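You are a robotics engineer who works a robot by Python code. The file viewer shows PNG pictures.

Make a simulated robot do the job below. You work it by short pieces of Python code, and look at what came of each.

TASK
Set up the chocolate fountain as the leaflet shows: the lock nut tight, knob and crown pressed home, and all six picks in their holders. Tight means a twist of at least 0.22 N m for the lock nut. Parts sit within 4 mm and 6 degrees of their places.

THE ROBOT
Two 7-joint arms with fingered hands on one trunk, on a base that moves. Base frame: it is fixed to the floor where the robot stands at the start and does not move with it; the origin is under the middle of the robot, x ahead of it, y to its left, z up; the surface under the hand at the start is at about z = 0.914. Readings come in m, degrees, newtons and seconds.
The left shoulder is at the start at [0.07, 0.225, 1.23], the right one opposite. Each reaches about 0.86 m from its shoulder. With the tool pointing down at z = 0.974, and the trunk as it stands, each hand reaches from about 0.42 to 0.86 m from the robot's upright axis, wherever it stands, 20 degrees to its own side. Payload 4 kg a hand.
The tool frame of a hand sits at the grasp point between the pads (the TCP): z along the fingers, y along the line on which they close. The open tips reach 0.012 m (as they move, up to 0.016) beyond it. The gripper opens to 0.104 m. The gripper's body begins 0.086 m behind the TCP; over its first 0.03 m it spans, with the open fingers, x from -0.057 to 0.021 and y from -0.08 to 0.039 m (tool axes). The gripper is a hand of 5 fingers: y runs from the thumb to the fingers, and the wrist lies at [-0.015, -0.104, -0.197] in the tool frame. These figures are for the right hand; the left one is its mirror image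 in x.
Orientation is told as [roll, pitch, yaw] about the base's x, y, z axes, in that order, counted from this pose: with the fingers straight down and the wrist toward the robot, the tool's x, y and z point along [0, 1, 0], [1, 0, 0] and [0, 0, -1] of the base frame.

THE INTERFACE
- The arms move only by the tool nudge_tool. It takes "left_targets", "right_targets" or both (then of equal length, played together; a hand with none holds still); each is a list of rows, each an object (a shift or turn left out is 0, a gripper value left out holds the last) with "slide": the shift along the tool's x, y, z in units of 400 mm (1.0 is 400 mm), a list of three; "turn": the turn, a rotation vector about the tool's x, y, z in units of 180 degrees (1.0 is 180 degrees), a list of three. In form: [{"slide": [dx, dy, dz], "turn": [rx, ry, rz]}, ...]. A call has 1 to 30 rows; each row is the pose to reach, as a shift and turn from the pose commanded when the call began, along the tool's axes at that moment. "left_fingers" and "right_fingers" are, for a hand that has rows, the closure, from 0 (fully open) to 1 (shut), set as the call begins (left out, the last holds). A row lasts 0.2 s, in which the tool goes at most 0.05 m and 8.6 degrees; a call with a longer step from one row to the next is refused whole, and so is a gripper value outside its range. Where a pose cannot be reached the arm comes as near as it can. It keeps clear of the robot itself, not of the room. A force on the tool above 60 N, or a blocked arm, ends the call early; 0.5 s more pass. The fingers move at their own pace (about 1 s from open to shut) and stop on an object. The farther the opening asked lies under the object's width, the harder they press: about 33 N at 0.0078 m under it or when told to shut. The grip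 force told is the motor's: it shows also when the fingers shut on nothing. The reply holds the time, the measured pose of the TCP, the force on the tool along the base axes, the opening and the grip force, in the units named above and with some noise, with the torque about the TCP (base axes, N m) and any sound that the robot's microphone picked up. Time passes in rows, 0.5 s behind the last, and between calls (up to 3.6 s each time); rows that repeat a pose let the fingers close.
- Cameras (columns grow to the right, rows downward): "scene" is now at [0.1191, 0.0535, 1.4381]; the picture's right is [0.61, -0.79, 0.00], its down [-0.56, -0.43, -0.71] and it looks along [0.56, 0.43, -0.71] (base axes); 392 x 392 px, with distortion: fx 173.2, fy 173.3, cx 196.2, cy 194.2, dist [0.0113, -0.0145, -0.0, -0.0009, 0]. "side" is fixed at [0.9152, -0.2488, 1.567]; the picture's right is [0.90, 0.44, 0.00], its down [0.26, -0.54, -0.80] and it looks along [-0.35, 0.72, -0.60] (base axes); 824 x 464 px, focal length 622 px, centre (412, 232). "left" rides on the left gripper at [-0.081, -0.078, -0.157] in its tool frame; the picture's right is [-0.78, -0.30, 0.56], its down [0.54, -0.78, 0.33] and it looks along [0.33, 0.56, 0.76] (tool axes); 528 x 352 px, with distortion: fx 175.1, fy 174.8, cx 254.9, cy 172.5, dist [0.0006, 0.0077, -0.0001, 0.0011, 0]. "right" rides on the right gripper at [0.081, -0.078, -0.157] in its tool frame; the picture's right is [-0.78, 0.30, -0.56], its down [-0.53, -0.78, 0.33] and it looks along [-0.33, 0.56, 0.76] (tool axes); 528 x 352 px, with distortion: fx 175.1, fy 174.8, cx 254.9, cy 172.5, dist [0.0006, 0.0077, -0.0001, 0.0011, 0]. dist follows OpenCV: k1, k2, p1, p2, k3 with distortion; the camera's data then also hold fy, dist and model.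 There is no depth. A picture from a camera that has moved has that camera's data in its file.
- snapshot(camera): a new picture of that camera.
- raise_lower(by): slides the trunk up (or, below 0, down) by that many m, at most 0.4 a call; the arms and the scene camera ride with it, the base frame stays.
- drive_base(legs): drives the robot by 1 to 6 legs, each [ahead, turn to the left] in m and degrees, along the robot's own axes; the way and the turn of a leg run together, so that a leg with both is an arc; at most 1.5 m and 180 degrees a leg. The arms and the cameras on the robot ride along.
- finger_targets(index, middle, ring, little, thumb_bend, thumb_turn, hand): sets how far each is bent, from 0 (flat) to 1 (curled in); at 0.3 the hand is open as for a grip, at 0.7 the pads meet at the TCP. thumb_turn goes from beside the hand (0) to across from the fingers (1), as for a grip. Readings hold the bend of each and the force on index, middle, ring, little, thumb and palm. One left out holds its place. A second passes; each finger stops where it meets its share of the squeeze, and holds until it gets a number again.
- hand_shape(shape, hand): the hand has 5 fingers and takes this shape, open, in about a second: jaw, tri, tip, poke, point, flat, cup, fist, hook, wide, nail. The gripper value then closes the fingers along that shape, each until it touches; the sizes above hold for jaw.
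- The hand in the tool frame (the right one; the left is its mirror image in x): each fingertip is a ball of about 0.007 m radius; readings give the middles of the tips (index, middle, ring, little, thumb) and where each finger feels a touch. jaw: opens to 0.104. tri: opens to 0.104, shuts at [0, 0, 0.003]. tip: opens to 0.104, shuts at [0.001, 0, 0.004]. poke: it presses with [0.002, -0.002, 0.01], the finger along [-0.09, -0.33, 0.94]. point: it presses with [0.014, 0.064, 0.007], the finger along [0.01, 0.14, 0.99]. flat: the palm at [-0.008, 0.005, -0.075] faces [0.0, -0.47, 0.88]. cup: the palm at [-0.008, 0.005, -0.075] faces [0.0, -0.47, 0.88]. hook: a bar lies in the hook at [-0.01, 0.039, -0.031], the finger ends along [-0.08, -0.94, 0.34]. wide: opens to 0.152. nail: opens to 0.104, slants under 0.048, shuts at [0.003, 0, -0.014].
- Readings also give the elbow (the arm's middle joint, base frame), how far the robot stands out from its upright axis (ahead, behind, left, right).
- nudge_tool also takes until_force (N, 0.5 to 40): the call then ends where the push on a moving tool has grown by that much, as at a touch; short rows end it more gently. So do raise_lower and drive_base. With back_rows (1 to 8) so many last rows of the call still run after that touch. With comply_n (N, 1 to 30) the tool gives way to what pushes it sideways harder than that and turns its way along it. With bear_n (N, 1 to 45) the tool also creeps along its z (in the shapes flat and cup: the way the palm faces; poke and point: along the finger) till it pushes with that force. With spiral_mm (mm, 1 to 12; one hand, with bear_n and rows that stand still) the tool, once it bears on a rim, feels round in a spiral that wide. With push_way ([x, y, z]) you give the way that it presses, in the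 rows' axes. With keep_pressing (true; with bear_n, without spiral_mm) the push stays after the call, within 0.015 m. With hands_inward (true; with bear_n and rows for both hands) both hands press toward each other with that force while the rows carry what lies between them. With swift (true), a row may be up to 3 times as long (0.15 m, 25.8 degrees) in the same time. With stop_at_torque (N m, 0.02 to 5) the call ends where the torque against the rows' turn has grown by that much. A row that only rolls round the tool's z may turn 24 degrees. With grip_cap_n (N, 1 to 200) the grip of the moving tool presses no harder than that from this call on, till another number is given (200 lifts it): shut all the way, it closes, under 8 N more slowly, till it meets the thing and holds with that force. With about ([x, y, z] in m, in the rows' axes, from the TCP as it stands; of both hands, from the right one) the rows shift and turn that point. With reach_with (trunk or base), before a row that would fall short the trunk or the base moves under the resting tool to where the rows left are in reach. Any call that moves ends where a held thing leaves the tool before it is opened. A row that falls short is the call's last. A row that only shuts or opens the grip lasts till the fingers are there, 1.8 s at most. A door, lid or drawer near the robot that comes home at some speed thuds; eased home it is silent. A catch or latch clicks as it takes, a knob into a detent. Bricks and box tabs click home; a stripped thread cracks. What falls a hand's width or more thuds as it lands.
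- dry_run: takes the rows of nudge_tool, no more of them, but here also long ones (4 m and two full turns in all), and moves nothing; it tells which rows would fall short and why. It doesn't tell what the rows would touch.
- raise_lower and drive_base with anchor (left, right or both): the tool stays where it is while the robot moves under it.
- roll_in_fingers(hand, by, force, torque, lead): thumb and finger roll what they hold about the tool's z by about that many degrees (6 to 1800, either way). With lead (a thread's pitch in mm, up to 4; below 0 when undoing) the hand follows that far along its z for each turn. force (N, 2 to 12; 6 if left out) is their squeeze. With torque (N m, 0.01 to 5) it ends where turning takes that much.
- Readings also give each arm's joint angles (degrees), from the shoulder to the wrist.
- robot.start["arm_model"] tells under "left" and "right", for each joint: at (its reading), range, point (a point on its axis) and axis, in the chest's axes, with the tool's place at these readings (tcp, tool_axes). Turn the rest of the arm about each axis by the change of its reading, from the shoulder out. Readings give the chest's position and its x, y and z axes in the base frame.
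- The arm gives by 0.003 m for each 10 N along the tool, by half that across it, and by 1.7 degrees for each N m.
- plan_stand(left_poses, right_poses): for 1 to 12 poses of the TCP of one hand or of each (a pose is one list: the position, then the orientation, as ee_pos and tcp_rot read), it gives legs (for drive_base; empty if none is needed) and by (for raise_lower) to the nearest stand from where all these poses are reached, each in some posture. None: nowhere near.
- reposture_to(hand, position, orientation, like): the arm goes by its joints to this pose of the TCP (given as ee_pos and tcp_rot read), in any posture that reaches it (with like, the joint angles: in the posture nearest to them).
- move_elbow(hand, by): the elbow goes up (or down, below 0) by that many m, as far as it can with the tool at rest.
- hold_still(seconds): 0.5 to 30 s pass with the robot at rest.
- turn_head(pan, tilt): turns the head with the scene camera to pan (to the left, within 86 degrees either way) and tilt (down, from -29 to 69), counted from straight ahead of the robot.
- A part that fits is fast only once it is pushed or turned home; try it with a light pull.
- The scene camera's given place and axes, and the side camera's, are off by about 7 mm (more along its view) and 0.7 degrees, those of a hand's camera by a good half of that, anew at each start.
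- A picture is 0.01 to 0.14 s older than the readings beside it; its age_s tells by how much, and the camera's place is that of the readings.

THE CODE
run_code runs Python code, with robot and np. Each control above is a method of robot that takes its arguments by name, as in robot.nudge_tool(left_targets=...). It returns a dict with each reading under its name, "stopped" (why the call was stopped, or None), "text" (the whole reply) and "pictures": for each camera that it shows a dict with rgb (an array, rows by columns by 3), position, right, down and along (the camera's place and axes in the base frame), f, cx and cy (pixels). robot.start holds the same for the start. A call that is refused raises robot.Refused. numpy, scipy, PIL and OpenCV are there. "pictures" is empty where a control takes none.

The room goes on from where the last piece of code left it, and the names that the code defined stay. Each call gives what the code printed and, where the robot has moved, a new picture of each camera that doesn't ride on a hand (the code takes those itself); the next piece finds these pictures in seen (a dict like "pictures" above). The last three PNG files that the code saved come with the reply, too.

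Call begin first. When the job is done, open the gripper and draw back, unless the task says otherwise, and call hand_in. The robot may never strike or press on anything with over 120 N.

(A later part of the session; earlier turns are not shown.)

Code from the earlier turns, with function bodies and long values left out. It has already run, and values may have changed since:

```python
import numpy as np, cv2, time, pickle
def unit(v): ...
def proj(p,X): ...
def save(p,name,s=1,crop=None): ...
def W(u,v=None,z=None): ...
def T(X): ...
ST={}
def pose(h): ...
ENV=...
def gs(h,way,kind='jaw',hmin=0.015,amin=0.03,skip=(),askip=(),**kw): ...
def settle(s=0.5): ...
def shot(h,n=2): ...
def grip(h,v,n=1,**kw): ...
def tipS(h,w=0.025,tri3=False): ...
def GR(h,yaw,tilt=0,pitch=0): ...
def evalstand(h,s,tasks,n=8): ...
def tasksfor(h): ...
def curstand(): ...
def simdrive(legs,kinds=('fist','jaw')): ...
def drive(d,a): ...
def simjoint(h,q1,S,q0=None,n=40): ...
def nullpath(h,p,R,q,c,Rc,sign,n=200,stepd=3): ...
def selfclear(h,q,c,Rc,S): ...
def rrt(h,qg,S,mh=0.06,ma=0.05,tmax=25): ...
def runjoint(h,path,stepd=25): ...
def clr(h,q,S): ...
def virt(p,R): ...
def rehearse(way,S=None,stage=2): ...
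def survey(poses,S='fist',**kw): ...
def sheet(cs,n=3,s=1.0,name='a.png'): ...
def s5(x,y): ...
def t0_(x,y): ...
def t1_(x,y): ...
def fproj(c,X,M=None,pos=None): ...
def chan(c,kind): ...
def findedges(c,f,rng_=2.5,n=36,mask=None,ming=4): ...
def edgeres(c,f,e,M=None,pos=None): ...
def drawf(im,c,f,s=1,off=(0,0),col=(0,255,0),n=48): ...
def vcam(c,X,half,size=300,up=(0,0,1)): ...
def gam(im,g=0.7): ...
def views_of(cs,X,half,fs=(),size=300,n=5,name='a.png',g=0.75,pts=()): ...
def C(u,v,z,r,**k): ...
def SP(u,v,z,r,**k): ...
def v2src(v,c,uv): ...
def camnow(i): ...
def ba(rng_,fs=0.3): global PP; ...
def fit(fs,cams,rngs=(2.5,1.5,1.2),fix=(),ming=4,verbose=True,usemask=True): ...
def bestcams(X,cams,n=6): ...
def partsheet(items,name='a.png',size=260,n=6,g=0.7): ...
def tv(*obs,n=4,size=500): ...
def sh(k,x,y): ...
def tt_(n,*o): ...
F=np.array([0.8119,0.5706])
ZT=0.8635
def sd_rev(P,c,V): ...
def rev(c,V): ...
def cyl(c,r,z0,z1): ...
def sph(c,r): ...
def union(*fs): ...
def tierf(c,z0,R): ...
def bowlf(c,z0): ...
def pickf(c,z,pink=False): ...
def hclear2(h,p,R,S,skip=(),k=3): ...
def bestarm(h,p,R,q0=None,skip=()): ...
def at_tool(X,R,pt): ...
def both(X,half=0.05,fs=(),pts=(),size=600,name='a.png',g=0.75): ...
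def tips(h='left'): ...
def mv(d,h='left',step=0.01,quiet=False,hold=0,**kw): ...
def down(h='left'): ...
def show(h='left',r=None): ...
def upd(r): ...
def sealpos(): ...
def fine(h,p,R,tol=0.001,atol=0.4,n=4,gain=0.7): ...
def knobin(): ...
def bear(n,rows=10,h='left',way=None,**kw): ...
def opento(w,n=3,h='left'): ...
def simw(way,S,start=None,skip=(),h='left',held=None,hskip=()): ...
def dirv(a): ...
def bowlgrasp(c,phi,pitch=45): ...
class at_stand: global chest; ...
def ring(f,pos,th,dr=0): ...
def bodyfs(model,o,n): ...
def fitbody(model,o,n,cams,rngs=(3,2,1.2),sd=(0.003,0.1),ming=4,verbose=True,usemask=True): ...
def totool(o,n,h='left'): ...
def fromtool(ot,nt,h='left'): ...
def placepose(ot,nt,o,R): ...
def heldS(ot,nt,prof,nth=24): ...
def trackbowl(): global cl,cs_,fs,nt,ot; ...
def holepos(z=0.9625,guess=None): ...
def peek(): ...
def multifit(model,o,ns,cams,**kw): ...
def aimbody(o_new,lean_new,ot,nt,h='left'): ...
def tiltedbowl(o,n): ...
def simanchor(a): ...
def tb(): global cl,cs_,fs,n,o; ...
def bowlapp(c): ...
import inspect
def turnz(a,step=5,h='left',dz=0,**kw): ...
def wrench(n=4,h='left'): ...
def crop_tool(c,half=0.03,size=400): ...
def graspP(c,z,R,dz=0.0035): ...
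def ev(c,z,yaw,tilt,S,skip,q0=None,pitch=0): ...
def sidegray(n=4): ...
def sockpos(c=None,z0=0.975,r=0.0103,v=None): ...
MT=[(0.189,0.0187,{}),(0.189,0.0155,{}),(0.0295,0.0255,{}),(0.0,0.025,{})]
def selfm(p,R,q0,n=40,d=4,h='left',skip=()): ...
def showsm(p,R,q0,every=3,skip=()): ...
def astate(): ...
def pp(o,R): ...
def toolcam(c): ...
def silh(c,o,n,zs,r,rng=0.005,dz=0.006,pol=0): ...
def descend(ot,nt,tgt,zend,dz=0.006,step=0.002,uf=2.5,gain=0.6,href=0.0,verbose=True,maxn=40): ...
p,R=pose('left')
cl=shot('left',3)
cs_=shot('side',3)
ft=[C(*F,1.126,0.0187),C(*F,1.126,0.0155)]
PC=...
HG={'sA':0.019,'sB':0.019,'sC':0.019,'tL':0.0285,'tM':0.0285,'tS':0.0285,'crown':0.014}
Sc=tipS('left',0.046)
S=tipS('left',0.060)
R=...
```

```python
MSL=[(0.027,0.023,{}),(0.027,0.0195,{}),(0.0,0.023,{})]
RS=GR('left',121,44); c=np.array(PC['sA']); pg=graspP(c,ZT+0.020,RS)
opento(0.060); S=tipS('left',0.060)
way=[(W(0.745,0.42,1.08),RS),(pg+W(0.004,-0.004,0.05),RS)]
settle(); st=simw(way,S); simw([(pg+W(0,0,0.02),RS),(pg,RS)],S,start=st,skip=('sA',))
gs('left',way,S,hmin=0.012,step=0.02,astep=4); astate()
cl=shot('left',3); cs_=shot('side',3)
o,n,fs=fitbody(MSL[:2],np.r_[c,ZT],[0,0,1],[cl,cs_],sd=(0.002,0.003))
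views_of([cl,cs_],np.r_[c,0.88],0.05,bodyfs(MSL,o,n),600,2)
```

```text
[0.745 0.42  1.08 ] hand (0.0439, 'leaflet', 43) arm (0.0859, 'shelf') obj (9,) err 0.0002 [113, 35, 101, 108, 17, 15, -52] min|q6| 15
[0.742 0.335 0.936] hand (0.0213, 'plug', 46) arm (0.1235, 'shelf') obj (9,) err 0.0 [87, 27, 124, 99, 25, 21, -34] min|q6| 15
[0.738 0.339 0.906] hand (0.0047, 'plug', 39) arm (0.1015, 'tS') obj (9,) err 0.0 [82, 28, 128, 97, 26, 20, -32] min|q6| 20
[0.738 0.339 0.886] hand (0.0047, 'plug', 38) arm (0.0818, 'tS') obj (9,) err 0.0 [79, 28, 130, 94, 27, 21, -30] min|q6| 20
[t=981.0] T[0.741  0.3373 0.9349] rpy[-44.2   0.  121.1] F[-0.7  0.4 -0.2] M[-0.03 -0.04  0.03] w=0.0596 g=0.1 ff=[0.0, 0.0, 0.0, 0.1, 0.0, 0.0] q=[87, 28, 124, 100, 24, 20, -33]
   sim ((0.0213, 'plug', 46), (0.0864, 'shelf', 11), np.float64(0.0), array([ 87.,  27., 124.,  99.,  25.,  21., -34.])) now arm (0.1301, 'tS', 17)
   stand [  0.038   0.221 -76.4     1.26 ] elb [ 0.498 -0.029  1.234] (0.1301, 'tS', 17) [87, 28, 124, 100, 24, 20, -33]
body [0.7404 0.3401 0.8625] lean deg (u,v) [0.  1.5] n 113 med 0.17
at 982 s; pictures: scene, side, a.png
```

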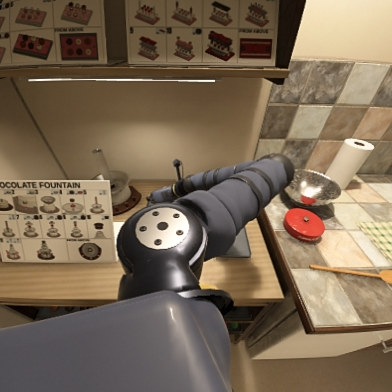

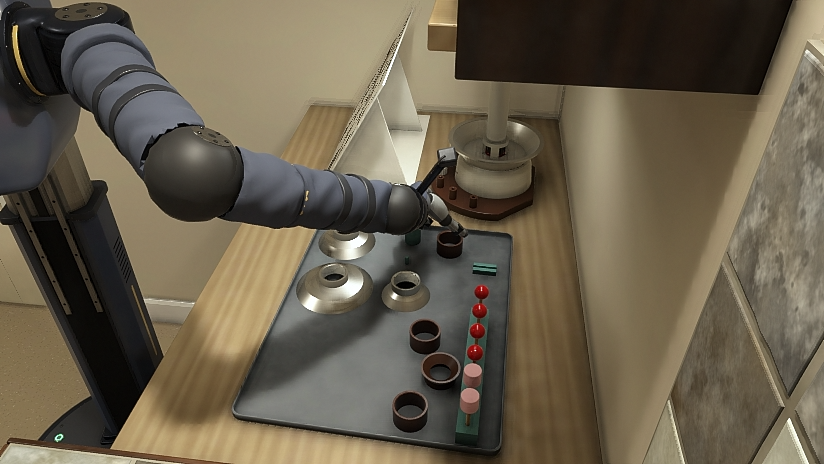

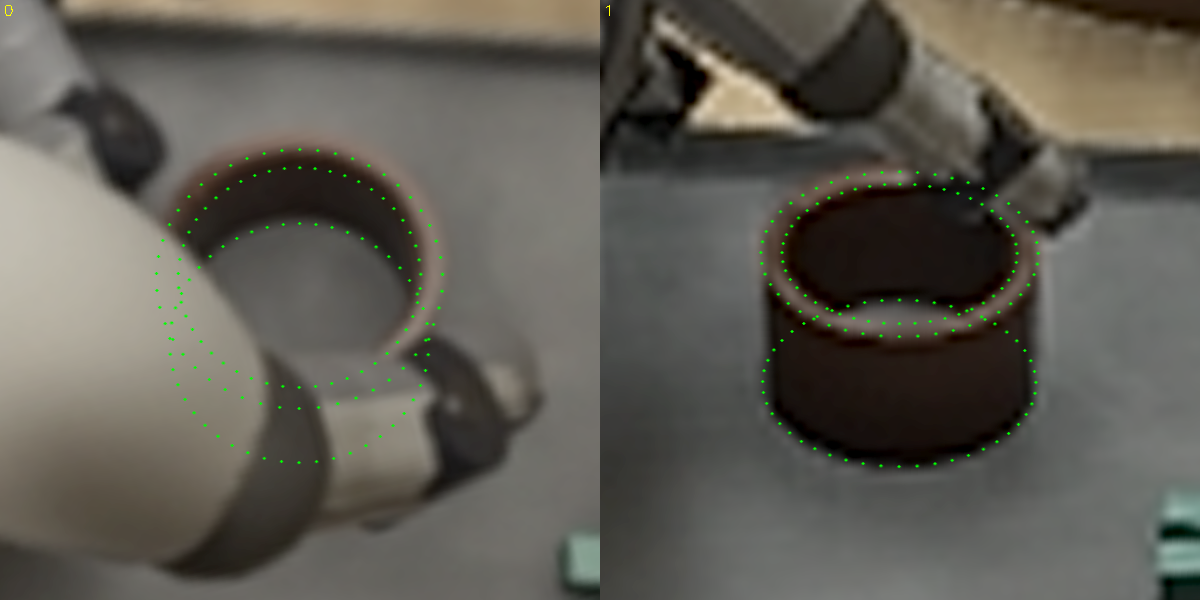

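```python
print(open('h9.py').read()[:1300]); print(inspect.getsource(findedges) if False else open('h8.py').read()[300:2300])
fs=[C(0.7405,0.3412,0.8915,0.0233),C(0.7405,0.3412,0.8915,0.0197),C(0.7405,0.3412,ZT,0.0233)]
fit(fs,[cl,cs_],rngs=(1.5,1.2,1.0))
views_of([cl,cs_],np.r_[c,0.88],0.05,fs,600,2)
```

```text
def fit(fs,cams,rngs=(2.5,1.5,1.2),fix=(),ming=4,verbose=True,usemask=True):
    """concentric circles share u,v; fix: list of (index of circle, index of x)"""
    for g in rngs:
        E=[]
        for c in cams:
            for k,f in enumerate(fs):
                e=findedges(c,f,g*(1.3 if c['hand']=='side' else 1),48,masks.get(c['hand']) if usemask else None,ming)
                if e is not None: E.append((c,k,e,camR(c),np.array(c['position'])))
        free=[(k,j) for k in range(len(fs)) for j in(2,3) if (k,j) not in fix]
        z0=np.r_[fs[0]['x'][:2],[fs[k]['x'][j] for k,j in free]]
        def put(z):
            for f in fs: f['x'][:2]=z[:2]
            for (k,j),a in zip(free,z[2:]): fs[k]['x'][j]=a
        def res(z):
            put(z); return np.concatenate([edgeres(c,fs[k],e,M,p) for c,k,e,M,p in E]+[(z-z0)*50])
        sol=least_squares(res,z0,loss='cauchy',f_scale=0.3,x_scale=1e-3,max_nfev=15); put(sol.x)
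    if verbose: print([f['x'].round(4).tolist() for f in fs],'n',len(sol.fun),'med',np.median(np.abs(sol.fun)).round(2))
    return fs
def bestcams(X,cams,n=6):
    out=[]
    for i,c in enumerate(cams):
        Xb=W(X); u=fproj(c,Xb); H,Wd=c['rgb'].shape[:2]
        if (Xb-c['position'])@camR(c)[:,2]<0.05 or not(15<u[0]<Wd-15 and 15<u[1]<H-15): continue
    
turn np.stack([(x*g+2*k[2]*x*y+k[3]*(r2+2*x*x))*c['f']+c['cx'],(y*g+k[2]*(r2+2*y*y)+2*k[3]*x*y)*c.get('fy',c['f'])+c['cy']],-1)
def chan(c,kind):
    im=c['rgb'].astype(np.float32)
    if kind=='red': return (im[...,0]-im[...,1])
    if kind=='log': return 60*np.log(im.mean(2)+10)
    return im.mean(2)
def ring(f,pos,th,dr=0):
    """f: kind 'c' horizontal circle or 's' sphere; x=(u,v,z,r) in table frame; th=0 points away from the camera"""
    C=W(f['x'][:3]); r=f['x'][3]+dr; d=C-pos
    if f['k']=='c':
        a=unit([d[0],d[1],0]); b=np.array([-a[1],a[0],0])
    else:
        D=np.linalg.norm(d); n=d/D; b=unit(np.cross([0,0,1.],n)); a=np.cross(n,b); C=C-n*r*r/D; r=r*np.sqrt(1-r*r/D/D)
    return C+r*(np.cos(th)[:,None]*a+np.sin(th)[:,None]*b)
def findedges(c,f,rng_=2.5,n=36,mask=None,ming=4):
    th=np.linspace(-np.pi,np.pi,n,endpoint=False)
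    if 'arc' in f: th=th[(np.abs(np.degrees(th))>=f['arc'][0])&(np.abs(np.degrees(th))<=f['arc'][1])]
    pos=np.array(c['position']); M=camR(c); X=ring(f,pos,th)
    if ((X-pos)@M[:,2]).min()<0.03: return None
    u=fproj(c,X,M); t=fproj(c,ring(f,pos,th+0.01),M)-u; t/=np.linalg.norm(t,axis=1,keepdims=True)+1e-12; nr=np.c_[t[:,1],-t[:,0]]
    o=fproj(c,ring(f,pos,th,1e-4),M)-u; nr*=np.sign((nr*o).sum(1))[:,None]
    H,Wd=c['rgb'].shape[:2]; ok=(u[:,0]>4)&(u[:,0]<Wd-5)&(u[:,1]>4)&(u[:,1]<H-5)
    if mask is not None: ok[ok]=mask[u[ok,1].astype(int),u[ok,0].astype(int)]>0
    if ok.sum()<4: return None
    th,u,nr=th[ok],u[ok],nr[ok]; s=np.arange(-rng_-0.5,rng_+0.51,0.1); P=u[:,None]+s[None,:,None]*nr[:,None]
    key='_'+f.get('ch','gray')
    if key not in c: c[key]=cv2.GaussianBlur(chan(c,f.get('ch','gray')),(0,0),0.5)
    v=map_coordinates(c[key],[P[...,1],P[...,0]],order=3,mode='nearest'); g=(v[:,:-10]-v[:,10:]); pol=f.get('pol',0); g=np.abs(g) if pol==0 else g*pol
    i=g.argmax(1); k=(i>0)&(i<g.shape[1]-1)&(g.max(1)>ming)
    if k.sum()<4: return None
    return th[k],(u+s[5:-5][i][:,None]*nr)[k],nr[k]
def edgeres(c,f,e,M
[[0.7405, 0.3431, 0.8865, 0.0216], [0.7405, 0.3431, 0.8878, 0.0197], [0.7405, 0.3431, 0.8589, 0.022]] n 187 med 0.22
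at 982 s; pictures: a.png
```

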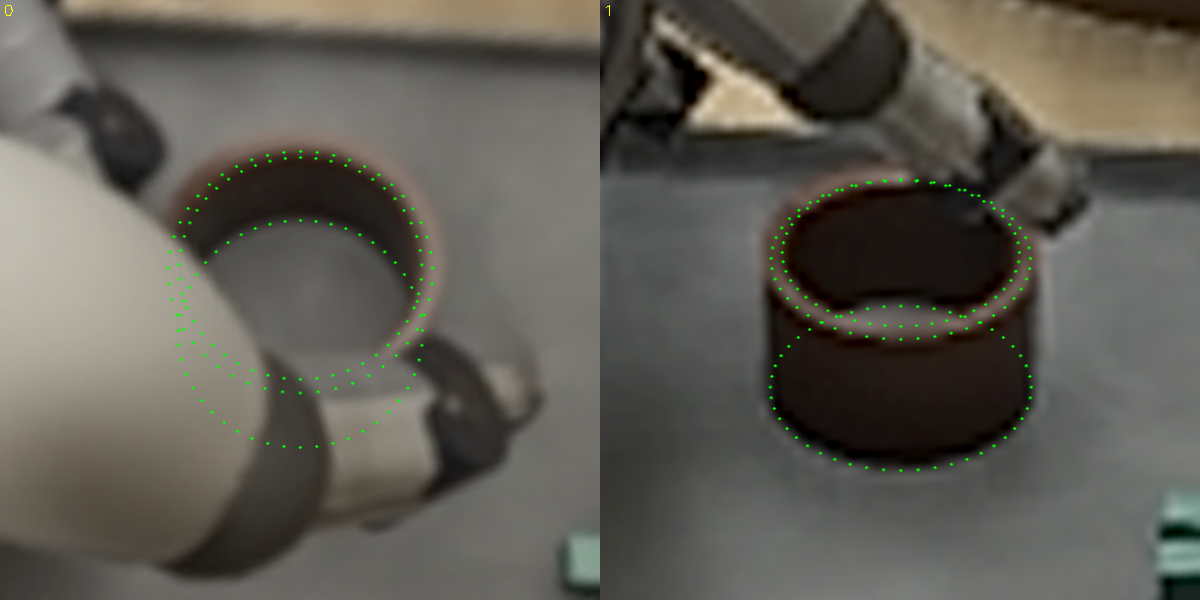

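```python
def godown(pg,R,dz=0.008,step=0.003,uf=2.5,gain=0.6,verbose=False):
    """lower the TCP to pg, steering out the side error"""
    for i in range(30):
        settle(); p,Ra=pose('left'); e=T(pg-p)
        if verbose: print('  e',(e*1000).round(1),'F',T(ST['left_wrist_force']).round(1),ST['left_finger forces'])
        if e[2]>-0.0012: print('  end err',(e*1000).round(1)); return False
        r=mv(np.r_[np.clip(e[:2]*gain,-0.003,0.003),max(-dz,e[2])],step=step,quiet=True,until_force=uf)
        if r['stopped']: return True
c=np.array([0.7405,0.341]); pg=graspP(c,ZT+0.020,RS)
settle(); gs('left',[(pg+[0,0,0.03],RS)],S,hmin=0.003,step=0.008)
print(godown(pg,RS,verbose=True))
tp=tips(); print(tp[[0,4]],tp[[0,4]].mean(0))
cl,cs_=both(np.r_[c,0.88],0.06,bodyfs(MSL,np.r_[c,ZT],[0,0,1])+[SP(*tp[0],0.007),SP(*tp[4],0.007)],size=600)
```

```text
[t=983.3] T[0.7404 0.3395 0.9151] rpy[-44.3   0.  121.1] F[-0.3 -0.4  0.5] M[-0.01  0.03 -0.01] w=0.0596 g=0.1 ff=[0.1, 0.0, 0.0, 0.1, 0.0, 0.1] q=[84, 28, 127, 98, 25, 20, -32]
   sim ((0.0056, 'plug', 39), (0.1113, 'tS', 17), np.float64(0.0), array([ 84.,  28., 127.,  98.,  25.,  20., -32.])) now arm (0.1104, 'tS', 17)
  e [ -1.4   0.3 -29.1] F [ 0.5 -0.5  1.1] [0.1, 0.0, 0.0, 0.0, 0.0, 0.2]
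  e [ -1.    1.1 -21.8] F [-0.3  1.  -0.8] [0.0, 0.0, 0.0, 0.0, 0.0, 0.0]
  e [ -0.9   0.7 -14.6] F [ 0.4  0.4 -0.2] [0.0, 0.1, 0.1, 0.0, 0.0, 0.0]
  e [ 0.4 -0.8 -5.7] F [0.1 0.3 0.8] [0.1, 0.0, 0.0, 0.1, 0.0, 0.0]
  e [-1.   0.4  0.4] F [ 1.2  1.2 -0.2] [0.0, 0.3, 0.0, 0.1, 0.0, 0.1]
  end err [-1.   0.4  0.4]
False
[[0.7228 0.3722 0.8824]
 [0.7609 0.3084 0.8837]] [0.7418 0.3403 0.8831]
at 991 s; pictures: scene, side, a.png
```

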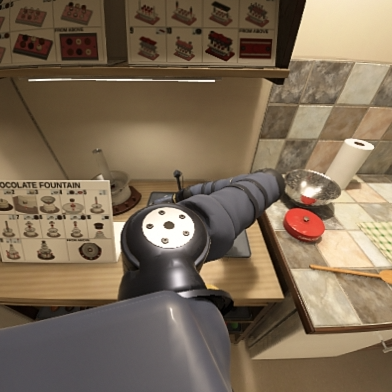

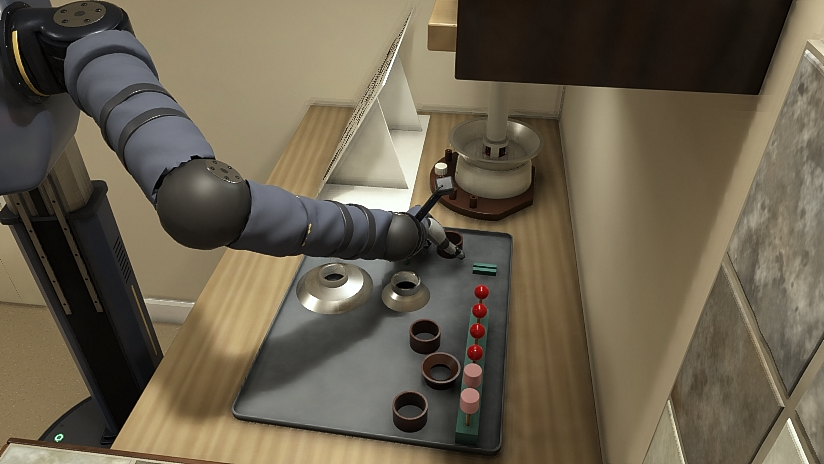

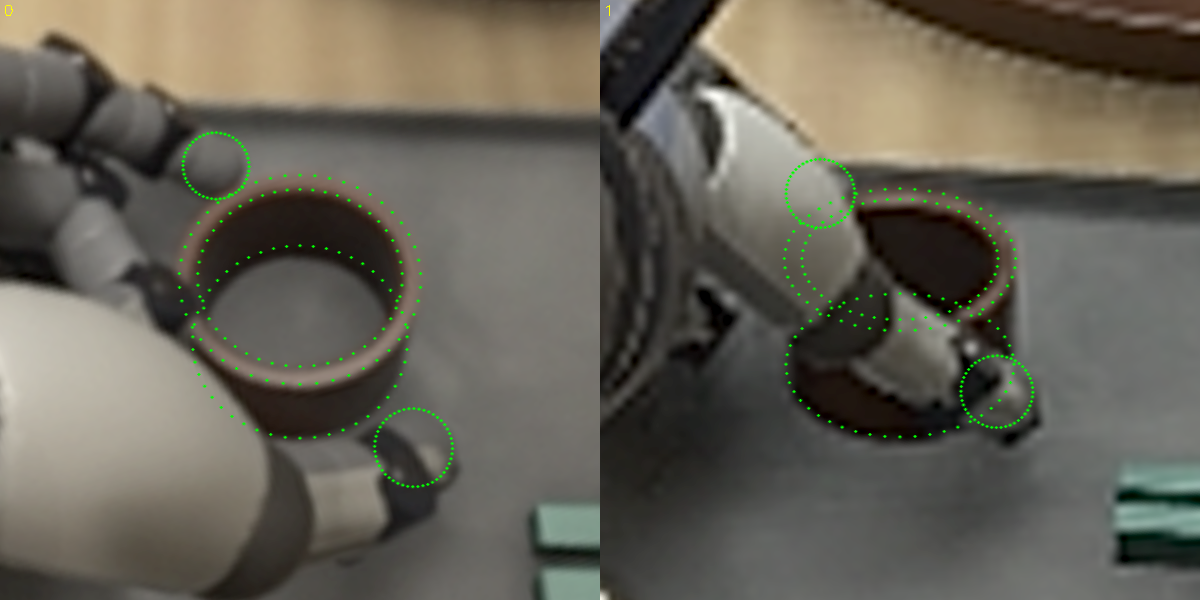

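```python
grip('left',1.0,7,grip_cap_n=7); show()
grip('left',1.0,3,grip_cap_n=14); show()
ENV.pop('sA',None)
settle(); ot,nt=totool(np.r_[c,ZT],[0,0,1.]); print(ot,nt)
mv([0,0,0.012],step=0.004,quiet=True,until_force=4); mv([0.004,-0.003,0.045],step=0.01)
cl=shot('left',3); cs_=shot('side',3); o,n=fromtool(ot,nt)
MSL=[(0.027,0.0232,{}),(0.027,0.0195,{}),(0.0,0.0232,{}),(0.0,0.0195,{})]
views_of([cl,cs_],o+[0,0,0.015],0.045,bodyfs(MSL,o,n),600,2)
views_of([cl,cs_],o+[0,0,0.015],0.045,[],600,2,'b.png')
```

```text
[t=992.7] T[0.7394 0.3394 0.8856] rpy[-44.2   0.  121.1] F[ 0.6 -0.   0.9] M[-0.   -0.03  0.  ] w=0.0404 g=6.9 ff=[6.2, 0.1, 0.0, 0.0, 6.2, 0.1] q=[79, 28, 130, 94, 26, 20, -29]
   >> ['left_touch: [[0.0004, 0.0207, 0.0027], -, -, -, [-0.0002, -0.0239, 0.003]]']
[t=993.4] T[0.7394 0.3394 0.8856] rpy[-44.2   0.  121.1] F[ 0.1 -0.6 -0.7] M[ 0.02 -0.01  0.03] w=0.0381 g=14.3 ff=[12.8, 0.1, 0.0, 0.1, 12.8, 0.0] q=[79, 28, 130, 94, 26, 20, -29]
   >> ['left_touch: [[-0.0017, 0.0213, 0.0042], -, -, -, [0.0004, -0.0238, 0.0028]]']
[0.0141 0.0008 0.0171] [-0.6972 -0.     -0.7169]
[t=996.4] T[0.7413 0.3372 0.9421] rpy[-44.2   0.  121.1] F[-0.4 -0.3 -0.4] M[-0.01  0.01  0.05] w=0.0375 g=13.8 ff=[13.5, 0.0, 0.0, 0.0, 13.6, 0.0] q=[88, 28, 124, 100, 24, 20, -34]
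   >> ['left_touch: [[0.0005, 0.0207, 0.0048], -, -, -, [-0.0004, -0.0237, 0.0031]]']
at 997 s; pictures: scene, side, a.png, b.png
```

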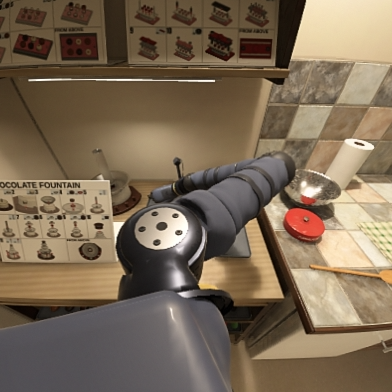

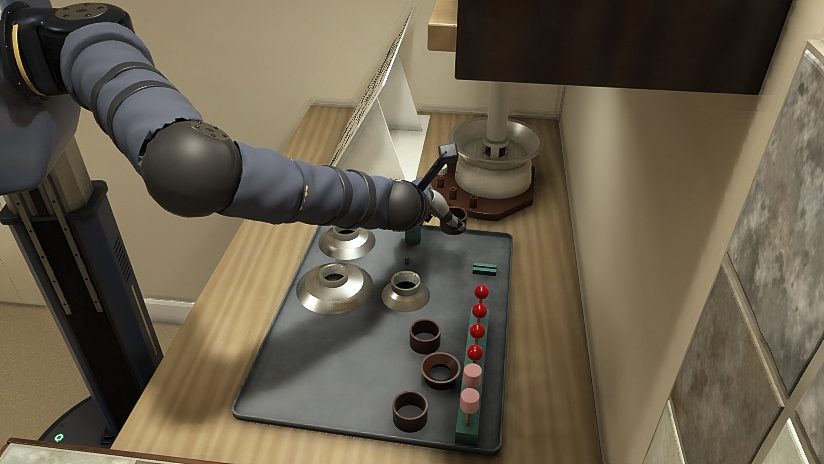

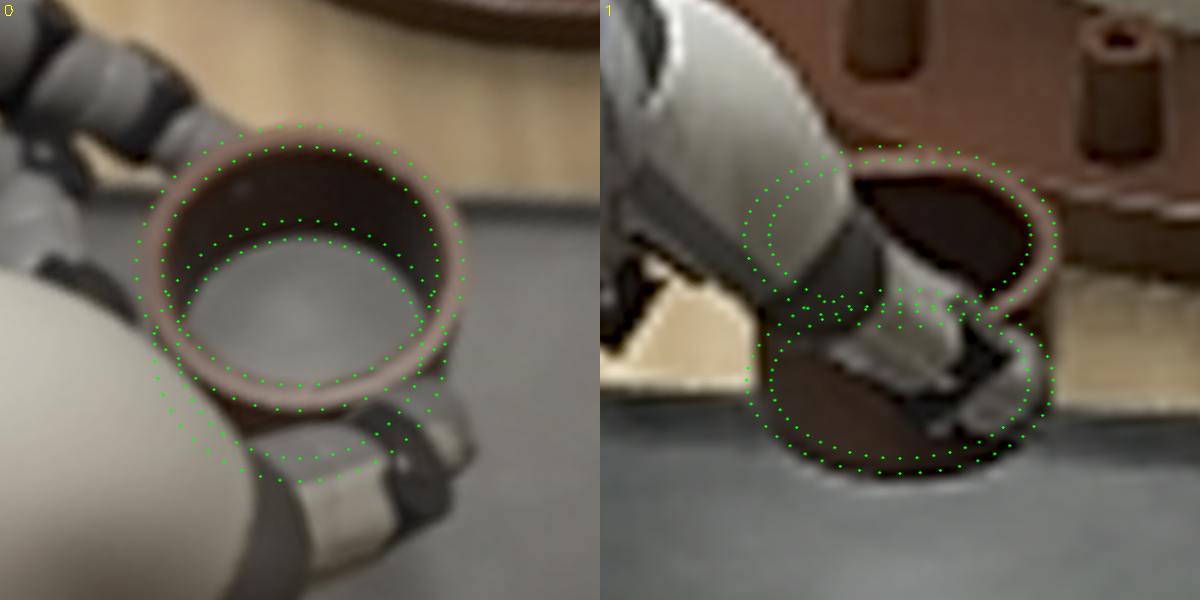

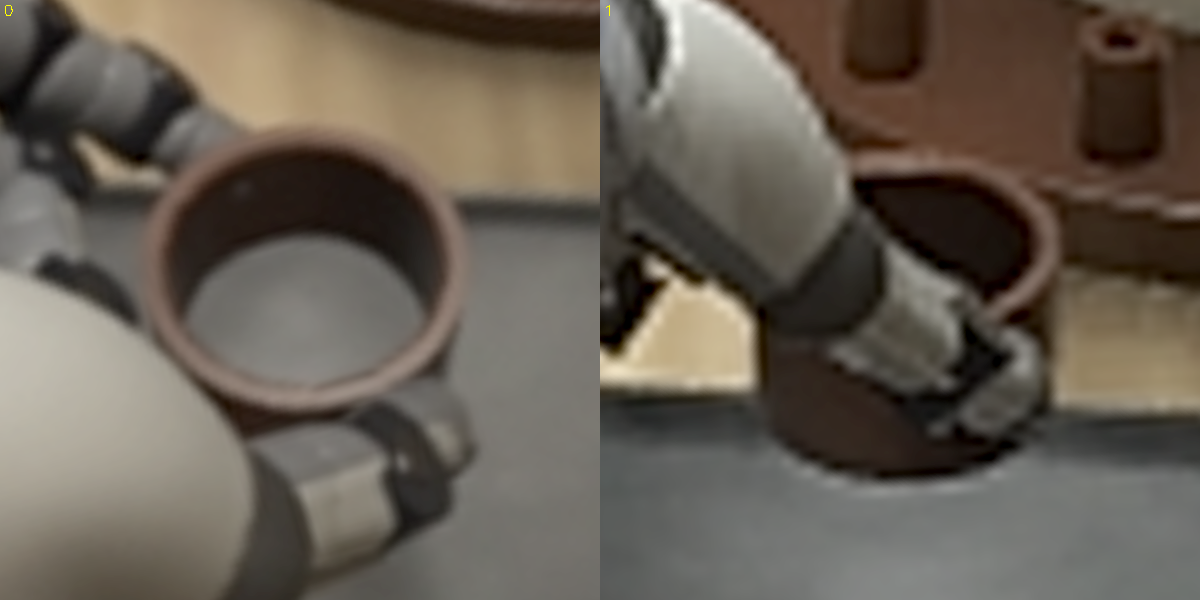

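```python
MSL=[(0.027,0.0228,{}),(0.027,0.0195,{}),(0.0,0.0228,{}),(0.0,0.0195,{})]
S=tipS('left',0.044); HS=heldS(ot,nt,[(0.023,0),(0.023,0.027)])
def pp(o,R): return placepose(ot,nt,np.array(o),R)
RP=GR('left',121,44); TT=np.array([0.8113,0.5712]); ZTOP=1.128
way=[pp([0.745,0.40,1.08],RP),pp([0.77,0.49,1.138],RP),pp([*TT,1.138],RP)]
settle(); simw(way,S,held=HS)
gs('left',way[:1],S,hmin=0.015,step=0.02); astate()
upd(robot.move_elbow(hand='left',by=-0.06)); astate()
settle(); simw(way[1:],S,held=HS)
```

```text
[0.744 0.398 1.102] hand (0.0323, 'plug', 46) arm (0.1141, 'shelf') obj (0.0403, 'plug') err 0.0 [114, 31, 100, 109, 15, 19, -51] min|q6| 18
[0.769 0.488 1.16 ] hand (0.0304, 'shelf', 17) arm (0.059, 'shelf') obj (0.0489, 'tube') err 0.0 [129, 41, 84, 100, 11, 19, -61] min|q6| 18
[0.81 0.57 1.16] hand (0.0228, 'tube', 28) arm (0.0349, 'shelf') obj (0.009, 'tube') err 0.0 [138, 55, 75, 82, 11, 22, -65] min|q6| 19
[t=1000.1] T[0.7432 0.4007 1.1038] rpy[-44.1  -0.1 121.2] F[0.3 0.8 1. ] M[-0.01  0.    0.  ] w=0.0366 g=14.0 ff=[13.2, 0.2, 0.0, 0.1, 13.2, 0.0] q=[114, 31, 99, 109, 16, 19, -52]
   >> ['left_touch: [[0.0003, 0.0205, 0.0048], -, -, -, [0.001, -0.0232, 0.0032]]']
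   sim ((0.0343, 'plug', 46), (0.1141, 'shelf', 13), np.float64(0.0), array([114.,  31., 100., 109.,  15.,  19., -51.])) now arm (0.113, 'shelf', 13)
   stand [  0.038   0.221 -76.4     1.26 ] elb [0.509 0.007 1.368] (0.113, 'shelf', 13) [114, 31, 99, 109, 16, 19, -52]
   stand [  0.038   0.221 -76.4     1.258] elb [ 0.507 -0.015  1.31 ] (0.1271, 'shelf', 15) [101, 29, 97, 109, 50, 26, -79]
[0.769 0.488 1.16 ] hand (0.0304, 'shelf', 17) arm (0.0666, 'shelf') obj (0.0489, 'tube') err 0.0002 [113, 42, 84, 100, 48, 26, -90] min|q6| 25
[0.81 0.57 1.16] hand (0.0228, 'tube', 28) arm (0.0488, 'shelf') obj (0.009, 'tube') err 0.0 [117, 57, 78, 83, 49, 29, -91] min|q6| 26
at 1002 s; pictures: scene, side
```

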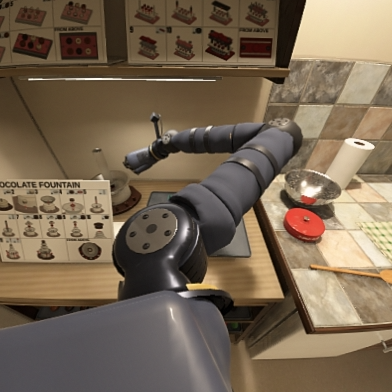

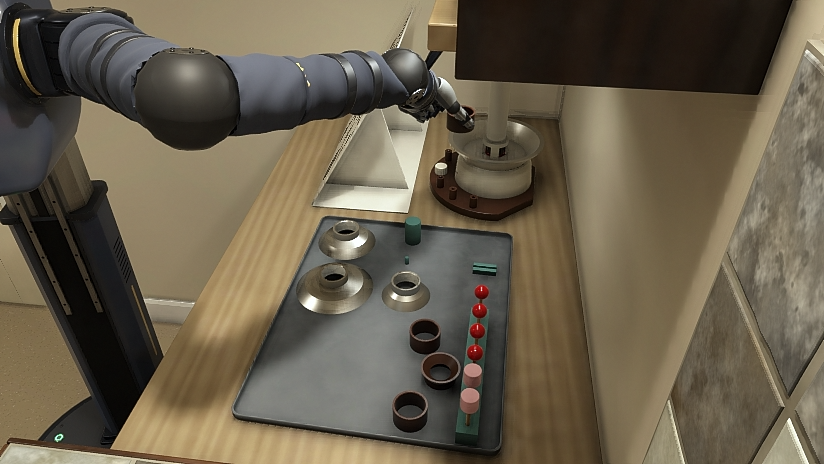

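```python
TV=[shot('left',3)]
settle(); gs('left',[way[1]],S,hmin=0.015,step=0.015); TV.append(shot('left',3))
settle(); gs('left',[pp([0.765,0.565,1.138],RP)],S,hmin=0.012,step=0.012); TV.append(shot('left',3))
ft=[C(*TT,ZTOP,0.0187),C(*TT,ZTOP,0.016)]
fit(ft,TV,rngs=(2,1.2,1.0),fix=((0,3),(1,3)))
views_of(TV,np.r_[TT,ZTOP],0.035,ft,450,3)
astate()
```

```text
[t=1004.8] T[0.7694 0.4874 1.1617] rpy[-44.1  -0.  120.6] F[-1.  -0.3  0. ] M[-0.02  0.01  0.02] w=0.0366 g=14.0 ff=[13.2, 0.1, 0.0, 0.0, 13.0, 0.1] q=[113, 42, 84, 100, 50, 26, -92]
   >> ['left_touch: [[0.0004, 0.0218, 0.0042], -, -, -, [0.0013, -0.0246, 0.0036]]']
   sim ((0.0304, 'shelf', 17), (0.0666, 'shelf', 15), np.float64(0.0), array([113.,  42.,  84., 100.,  48.,  26., -90.])) now arm (0.0664, 'shelf', 15)
[t=1007.7] T[0.7613 0.5643 1.1591] rpy[-44.1   0.  121.1] F[-0.2 -0.3  0.5] M[ 0.    0.   -0.02] w=0.0366 g=13.8 ff=[13.2, 0.0, 0.0, 0.0, 13.2, 0.0] q=[124, 52, 77, 95, 51, 20, -99]
   >> ['left_touch: [[0.0011, 0.0209, 0.0036], -, -, -, [0.0007, -0.0243, 0.0033]]']
   sim ((0.0293, 'shelf', 17), (0.0633, 'shelf', 13), np.float64(0.0), array([123.,  52.,  77.,  95.,  52.,  21., -99.])) now arm (0.0643, 'shelf', 13)
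[[0.8107, 0.57, 1.1298, 0.0187], [0.8107, 0.57, 1.1289, 0.016]] n 240 med 0.25
   stand [  0.038   0.221 -76.4     1.26 ] elb [0.571 0.124 1.37 ] (0.0639, 'shelf', 13) [124, 52, 77, 95, 51, 20, -99]
at 1008 s; pictures: scene, side, a.png
```

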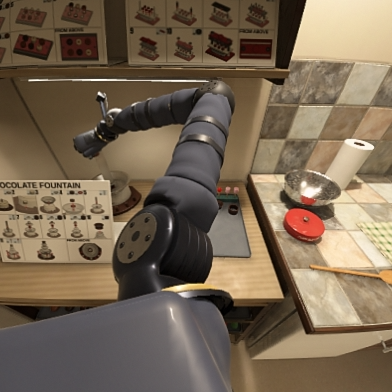

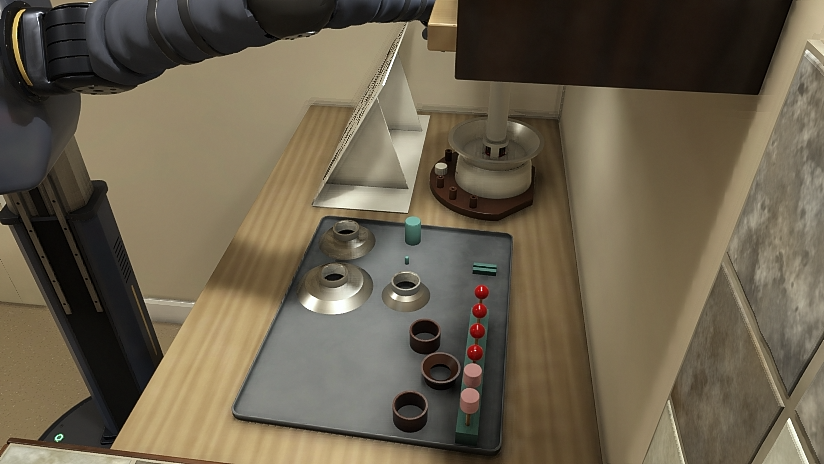

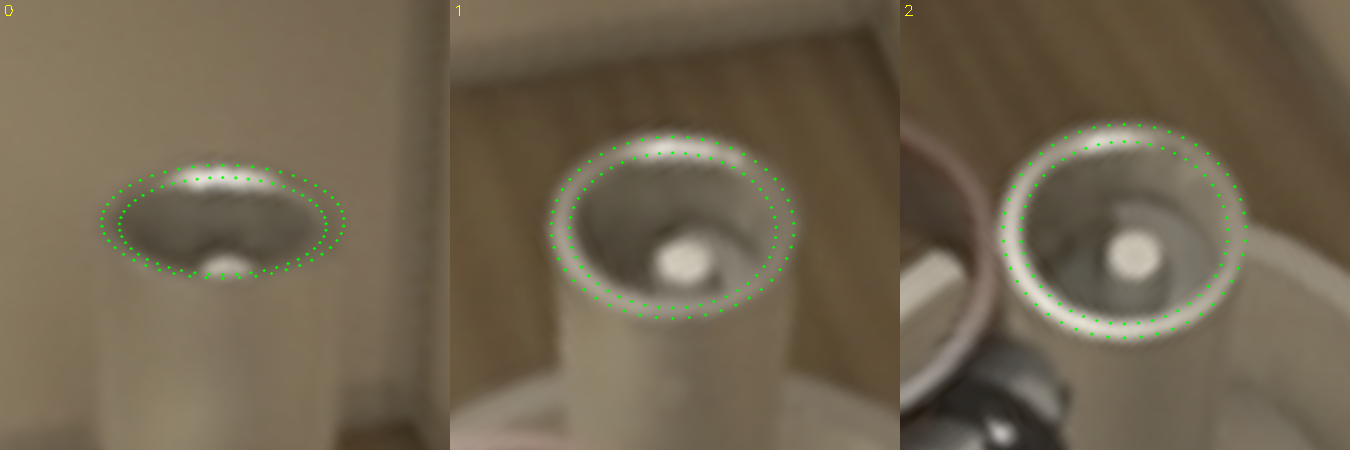

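```python
TT=np.array([0.8107,0.5700]); ZTOP=1.129
ft=[C(*TT,ZTOP,0.0187),C(*TT,ZTOP,0.0157)]
settle(); gs('left',[pp([*TT,1.139],RP)],S,hmin=0.012,step=0.01)
descend(ot,nt,TT,1.134,dz=0.003,uf=2.5)
def look1(fs,X=None,half=0.035,name='a.png',g=0.7):
    cl=shot('left',3); X=np.r_[TT,ZTOP+0.008] if X is None else X
    V=vcam(cl,W(X),half,700); a=gam(V['rgb'],g); b=a.copy()
    for f in fs(): drawf(b,V,f,n=40,col=f.get('col',(0,255,0)))
    save(np.hstack([a,b]),name); return cl
def fsnow(M=None):
    o,n=fromtool(ot,nt); return bodyfs(M or MSL,o,n)+[dict(f,col=(255,0,0)) for f in ft]
cl=look1(fsnow); print(fromtool(ot,nt)); astate()
```

```text
[t=1010.0] T[0.8118 0.5681 1.1614] rpy[-44.1   0.  121.2] F[ 0.3 -0.6 -0.7] M[-0.02 -0.02 -0.01] w=0.0371 g=14.2 ff=[13.6, 0.0, 0.0, 0.0, 13.6, 0.1] q=[117, 57, 78, 82, 48, 29, -90]
   >> ['left_touch: [[0.0015, 0.0211, 0.0036], -, -, -, [0.0009, -0.0233, 0.0025]]']
   sim ((0.0245, 'tube', 57), (0.0484, 'shelf', 13), np.float64(0.0), array([117.,  57.,  78.,  83.,  49.,  29., -91.])) now arm (0.0474, 'shelf', 13)
  o [0.8126 0.5695 1.1395] e [-1.9  0.5] F [-0.7  0.4 -0.1] M [ 0.01  0.04 -0.03] 0.0371
  o [0.813  0.5691 1.1364] e [-2.3  0.9] F [-0.2  0.3  0.7] M [-0.01 -0.02  0.01] 0.0371
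  o [0.8106 0.5695 1.1333] e [0.1 0.5] F [-0.4  0.7 -0.3] M [-0.01  0.03  0.  ] 0.0371
(array([0.8106, 0.5695, 1.1333]), array([0.0015, 0.0009, 1.    ]))
   stand [  0.038   0.221 -76.4     1.26 ] elb [0.584 0.135 1.336] (0.0518, 'shelf', 13) [117, 57, 79, 83, 48, 28, -90]
at 1014 s; pictures: scene, side, a.png
```

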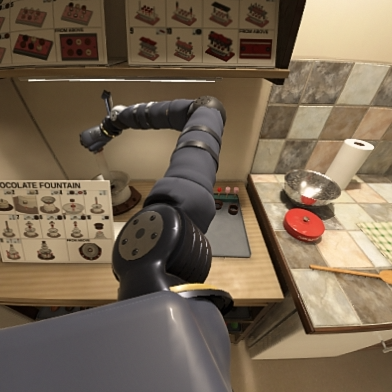

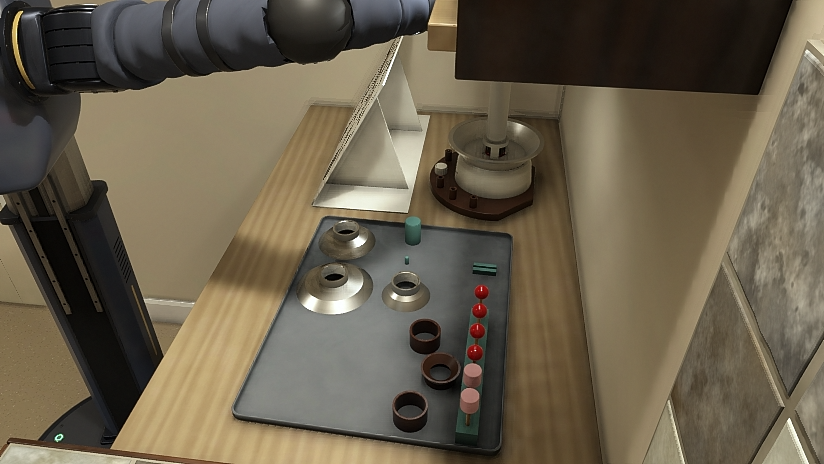

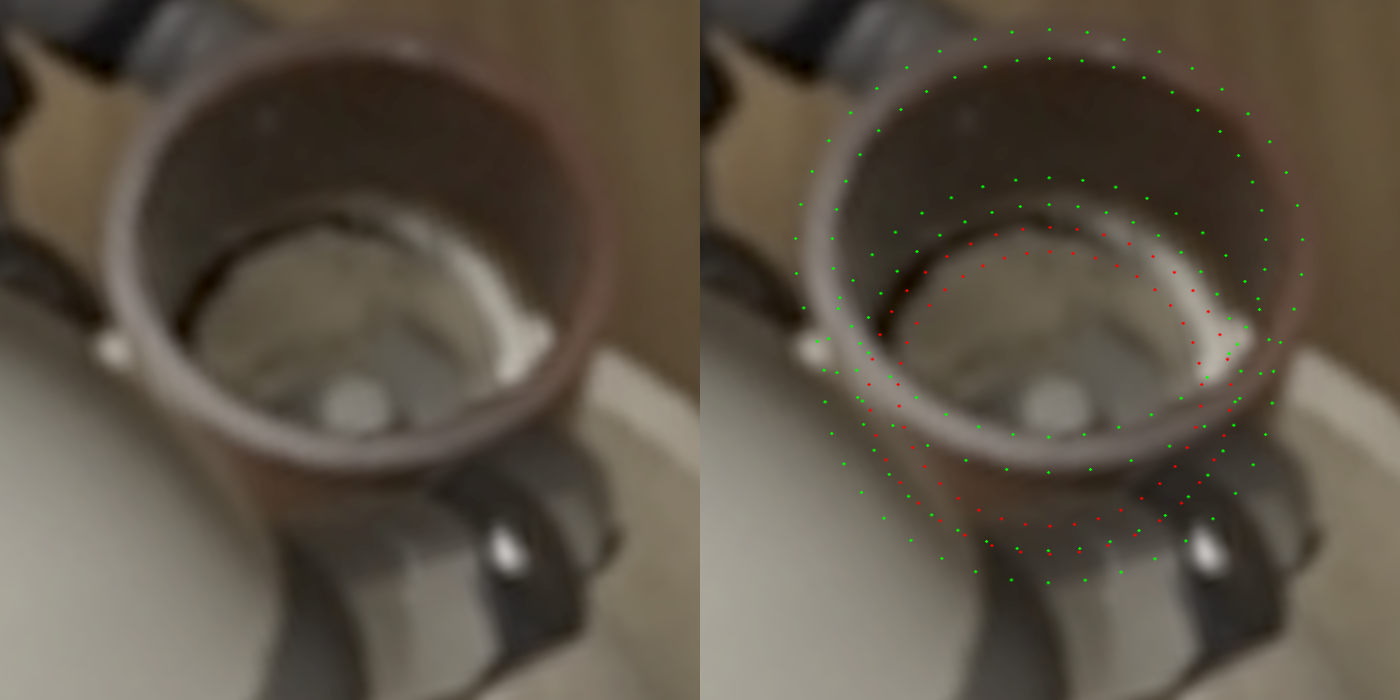

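```python
TT2=np.array([0.8097,0.5705])
mv([-0.0009,0.001,-0.001],quiet=True)
st=descend(ot,nt,TT2,1.115,dz=0.003,step=0.001,uf=2.2,gain=0.5)
print(st,wrench(2),fromtool(ot,nt))
cl=look1(fsnow)
```

```text
o [0.8089 0.5725 1.1333] e [ 0.8 -2. ] F [ 0.2 -0.4  0.2] M [-0.01  0.   -0.01] 0.0371
  o [0.8095 0.5708 1.13  ] e [ 0.2 -0.3] F [ 0.2 -0.5  0.2] M [ 0.02 -0.02  0.04] 0.0371
[t=1017.9] T[0.809  0.5681 1.1507] rpy[-44.1  -0.1 121.1] F[1.  0.5 1.1] M[0.   0.   0.01] w=0.0372 g=13.9 ff=[13.8, 0.1, 0.1, 0.1, 13.8, 0.0] q=[116, 58, 80, 83, 48, 27, -89]
   >> ['left_touch: [[-0.0004, 0.0213, 0.0037], -, -, -, [-0.0008, -0.0241, 0.0027]]', "stopped in row 4 (left hand): the force on the tool changed by as much as was asked; the commanded pose now lies on the row's line, as far along as the tool got"]
True (array([0.5, 0. , 0.8]), array([0.014, 0.011, 0.   ])) (array([0.8101, 0.5697, 1.1285]), array([0.0039, 0.0003, 1.    ]))
at 1019 s; pictures: scene, side, a.png
```

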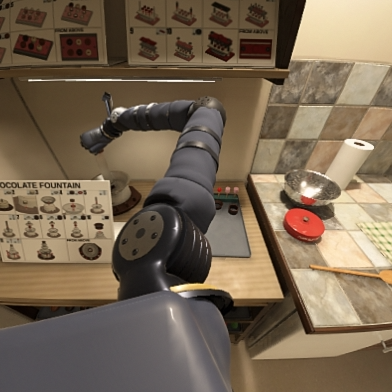

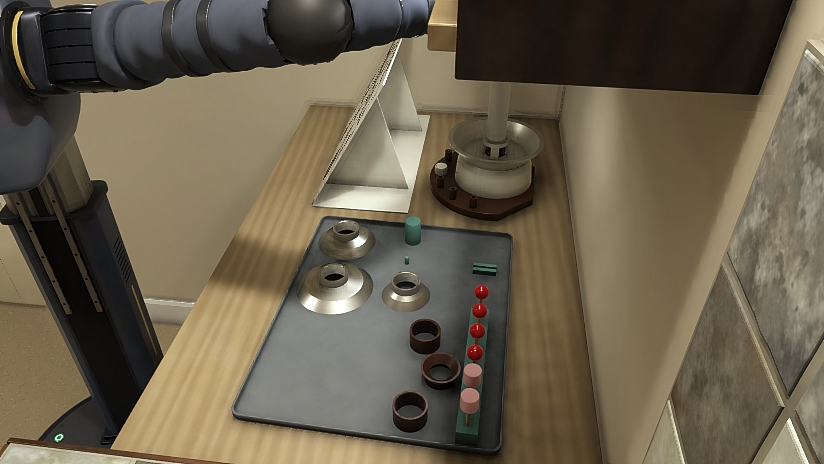

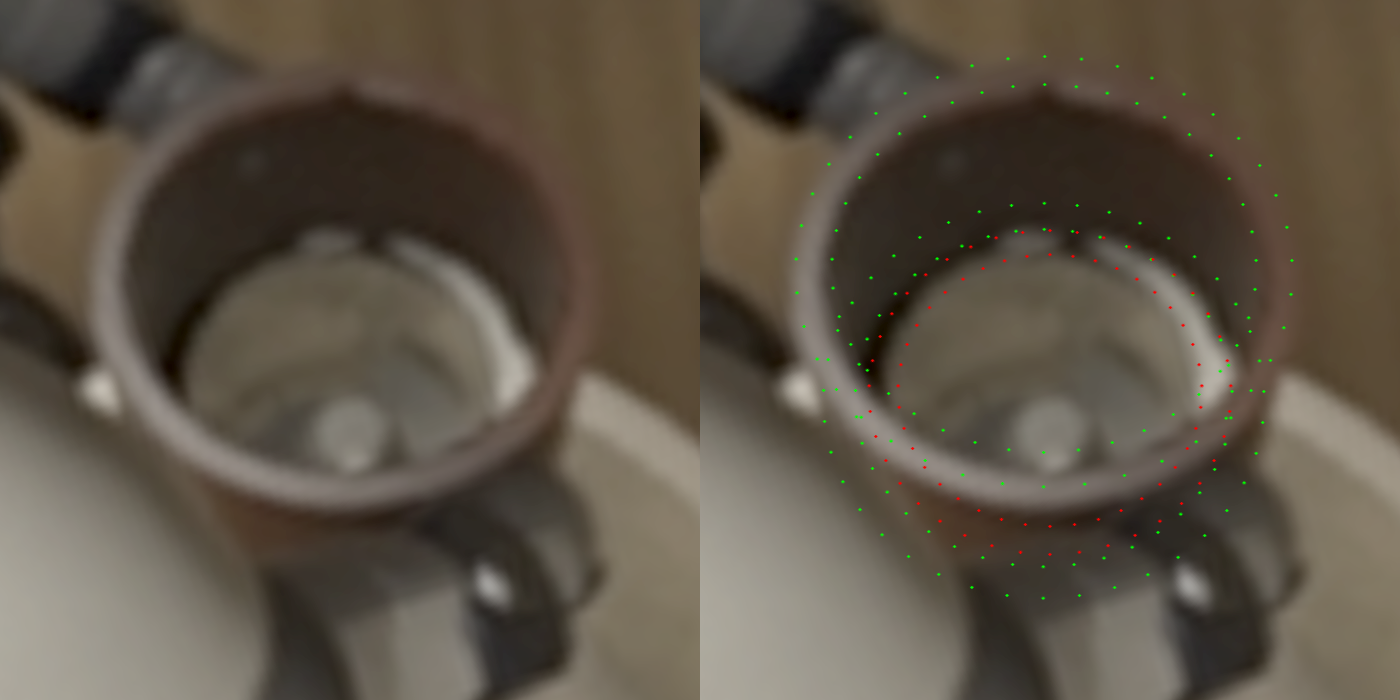

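```python
def tview(c,X,half=0.035,size=700,g=0.7):
    """view of the left camera picture in the tool frame, centred on the tool point X"""
    tc=toolcam(c); return vcam(tc,np.array(X),half,size,up=tuple(nt))
def tcirc(V,im,o,n,z,r,col=(0,255,0),k=40):
    a=unit(np.cross(n,[0,1,0.])); b=np.cross(n,a); th=np.linspace(0,2*np.pi,k,endpoint=False)
    for u in proj(V,o+n*z+r*(np.cos(th)[:,None]*a+np.sin(th)[:,None]*b)): cv2.circle(im,(int(round(u[0])),int(round(u[1]))),1,col,-1)
def tsheet(cs,M,o,n,zc=0.012,half=0.035,name='a.png',g=0.7,size=600,extra=()):
    ims=[]
    for c in cs:
        V=tview(c,o+n*zc,half,size); im=gam(V['rgb'],g)
        for z,r,_ in M: tcirc(V,im,o,n,z,r)
        for z,r in extra: tcirc(V,im,o,n,z,r,(255,0,0))
        ims.append(im)
    save(np.hstack(ims),name)
tsheet([TV[0],TV[2],cl],MSL,ot,nt,size=520)
print(ST['left_fingertips'])
```

```text
[[-0.0001, 0.0242, 0.0043], [0.0098, -0.003, -0.0573], [0.0256, -0.0034, -0.0652], [0.0366, -0.0059, -0.0697], [0.0002, -0.0292, 0.0032]]
at 1019 s; pictures: a.png
```

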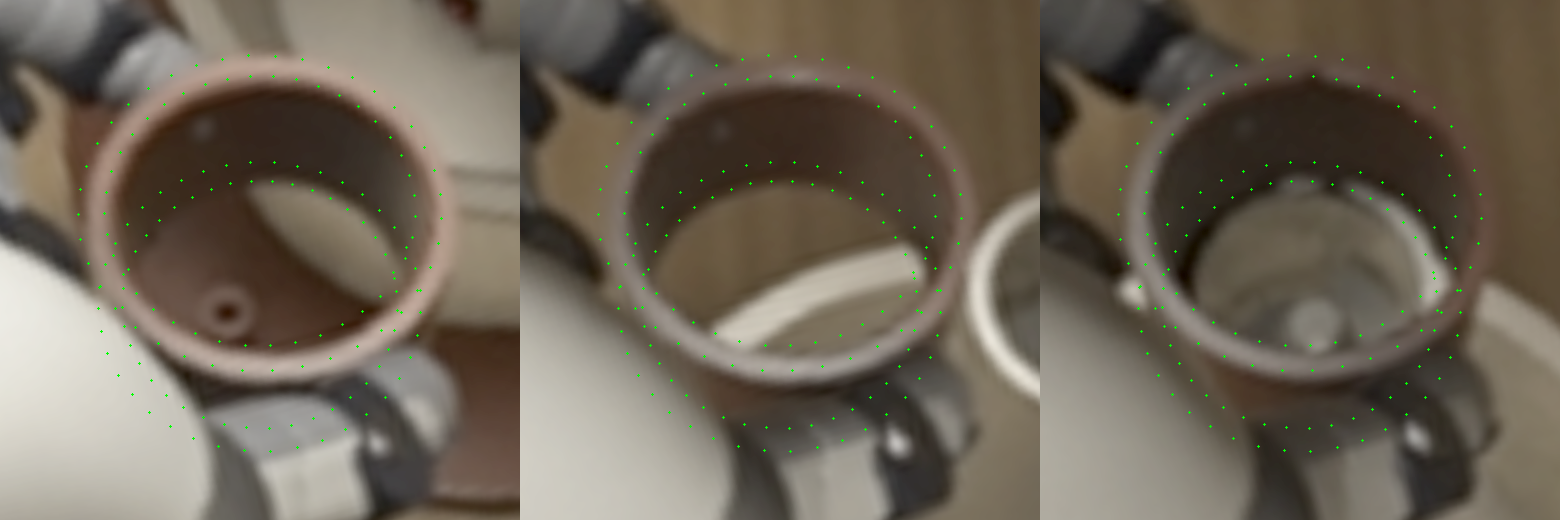

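```python
mv([0,0.0008,0.0005],quiet=True,hold=1)
r=mv([0,0,-0.008],step=0.001,until_force=2.5)
print(wrench(2),fromtool(ot,nt))
cl=shot('left',3); tsheet([cl],MSL,ot,nt,size=600)
```

```text
[t=1021.1] T[0.8098 0.5691 1.1502] rpy[-44.2  -0.1 121.1] F[1.3 0.7 1.6] M[ 0.04  0.02 -0.01] w=0.0372 g=13.9 ff=[13.5, 0.0, 0.0, 0.1, 13.9, 0.1] q=[117, 58, 80, 83, 48, 27, -90]
   >> ['left_touch: [[-0.0004, 0.0205, 0.004], -, -, -, [-0.0005, -0.0243, 0.0029]]', "stopped in row 3 (left hand): the force on the tool changed by as much as was asked; the commanded pose now lies on the row's line, as far along as the tool got"]
(array([0.3, 0.2, 1.4]), array([ 0.028, -0.026,  0.   ])) (array([0.8108, 0.5707, 1.128 ]), array([ 0.0009, -0.0015,  1.    ]))
at 1023 s; pictures: scene, side, a.png
```

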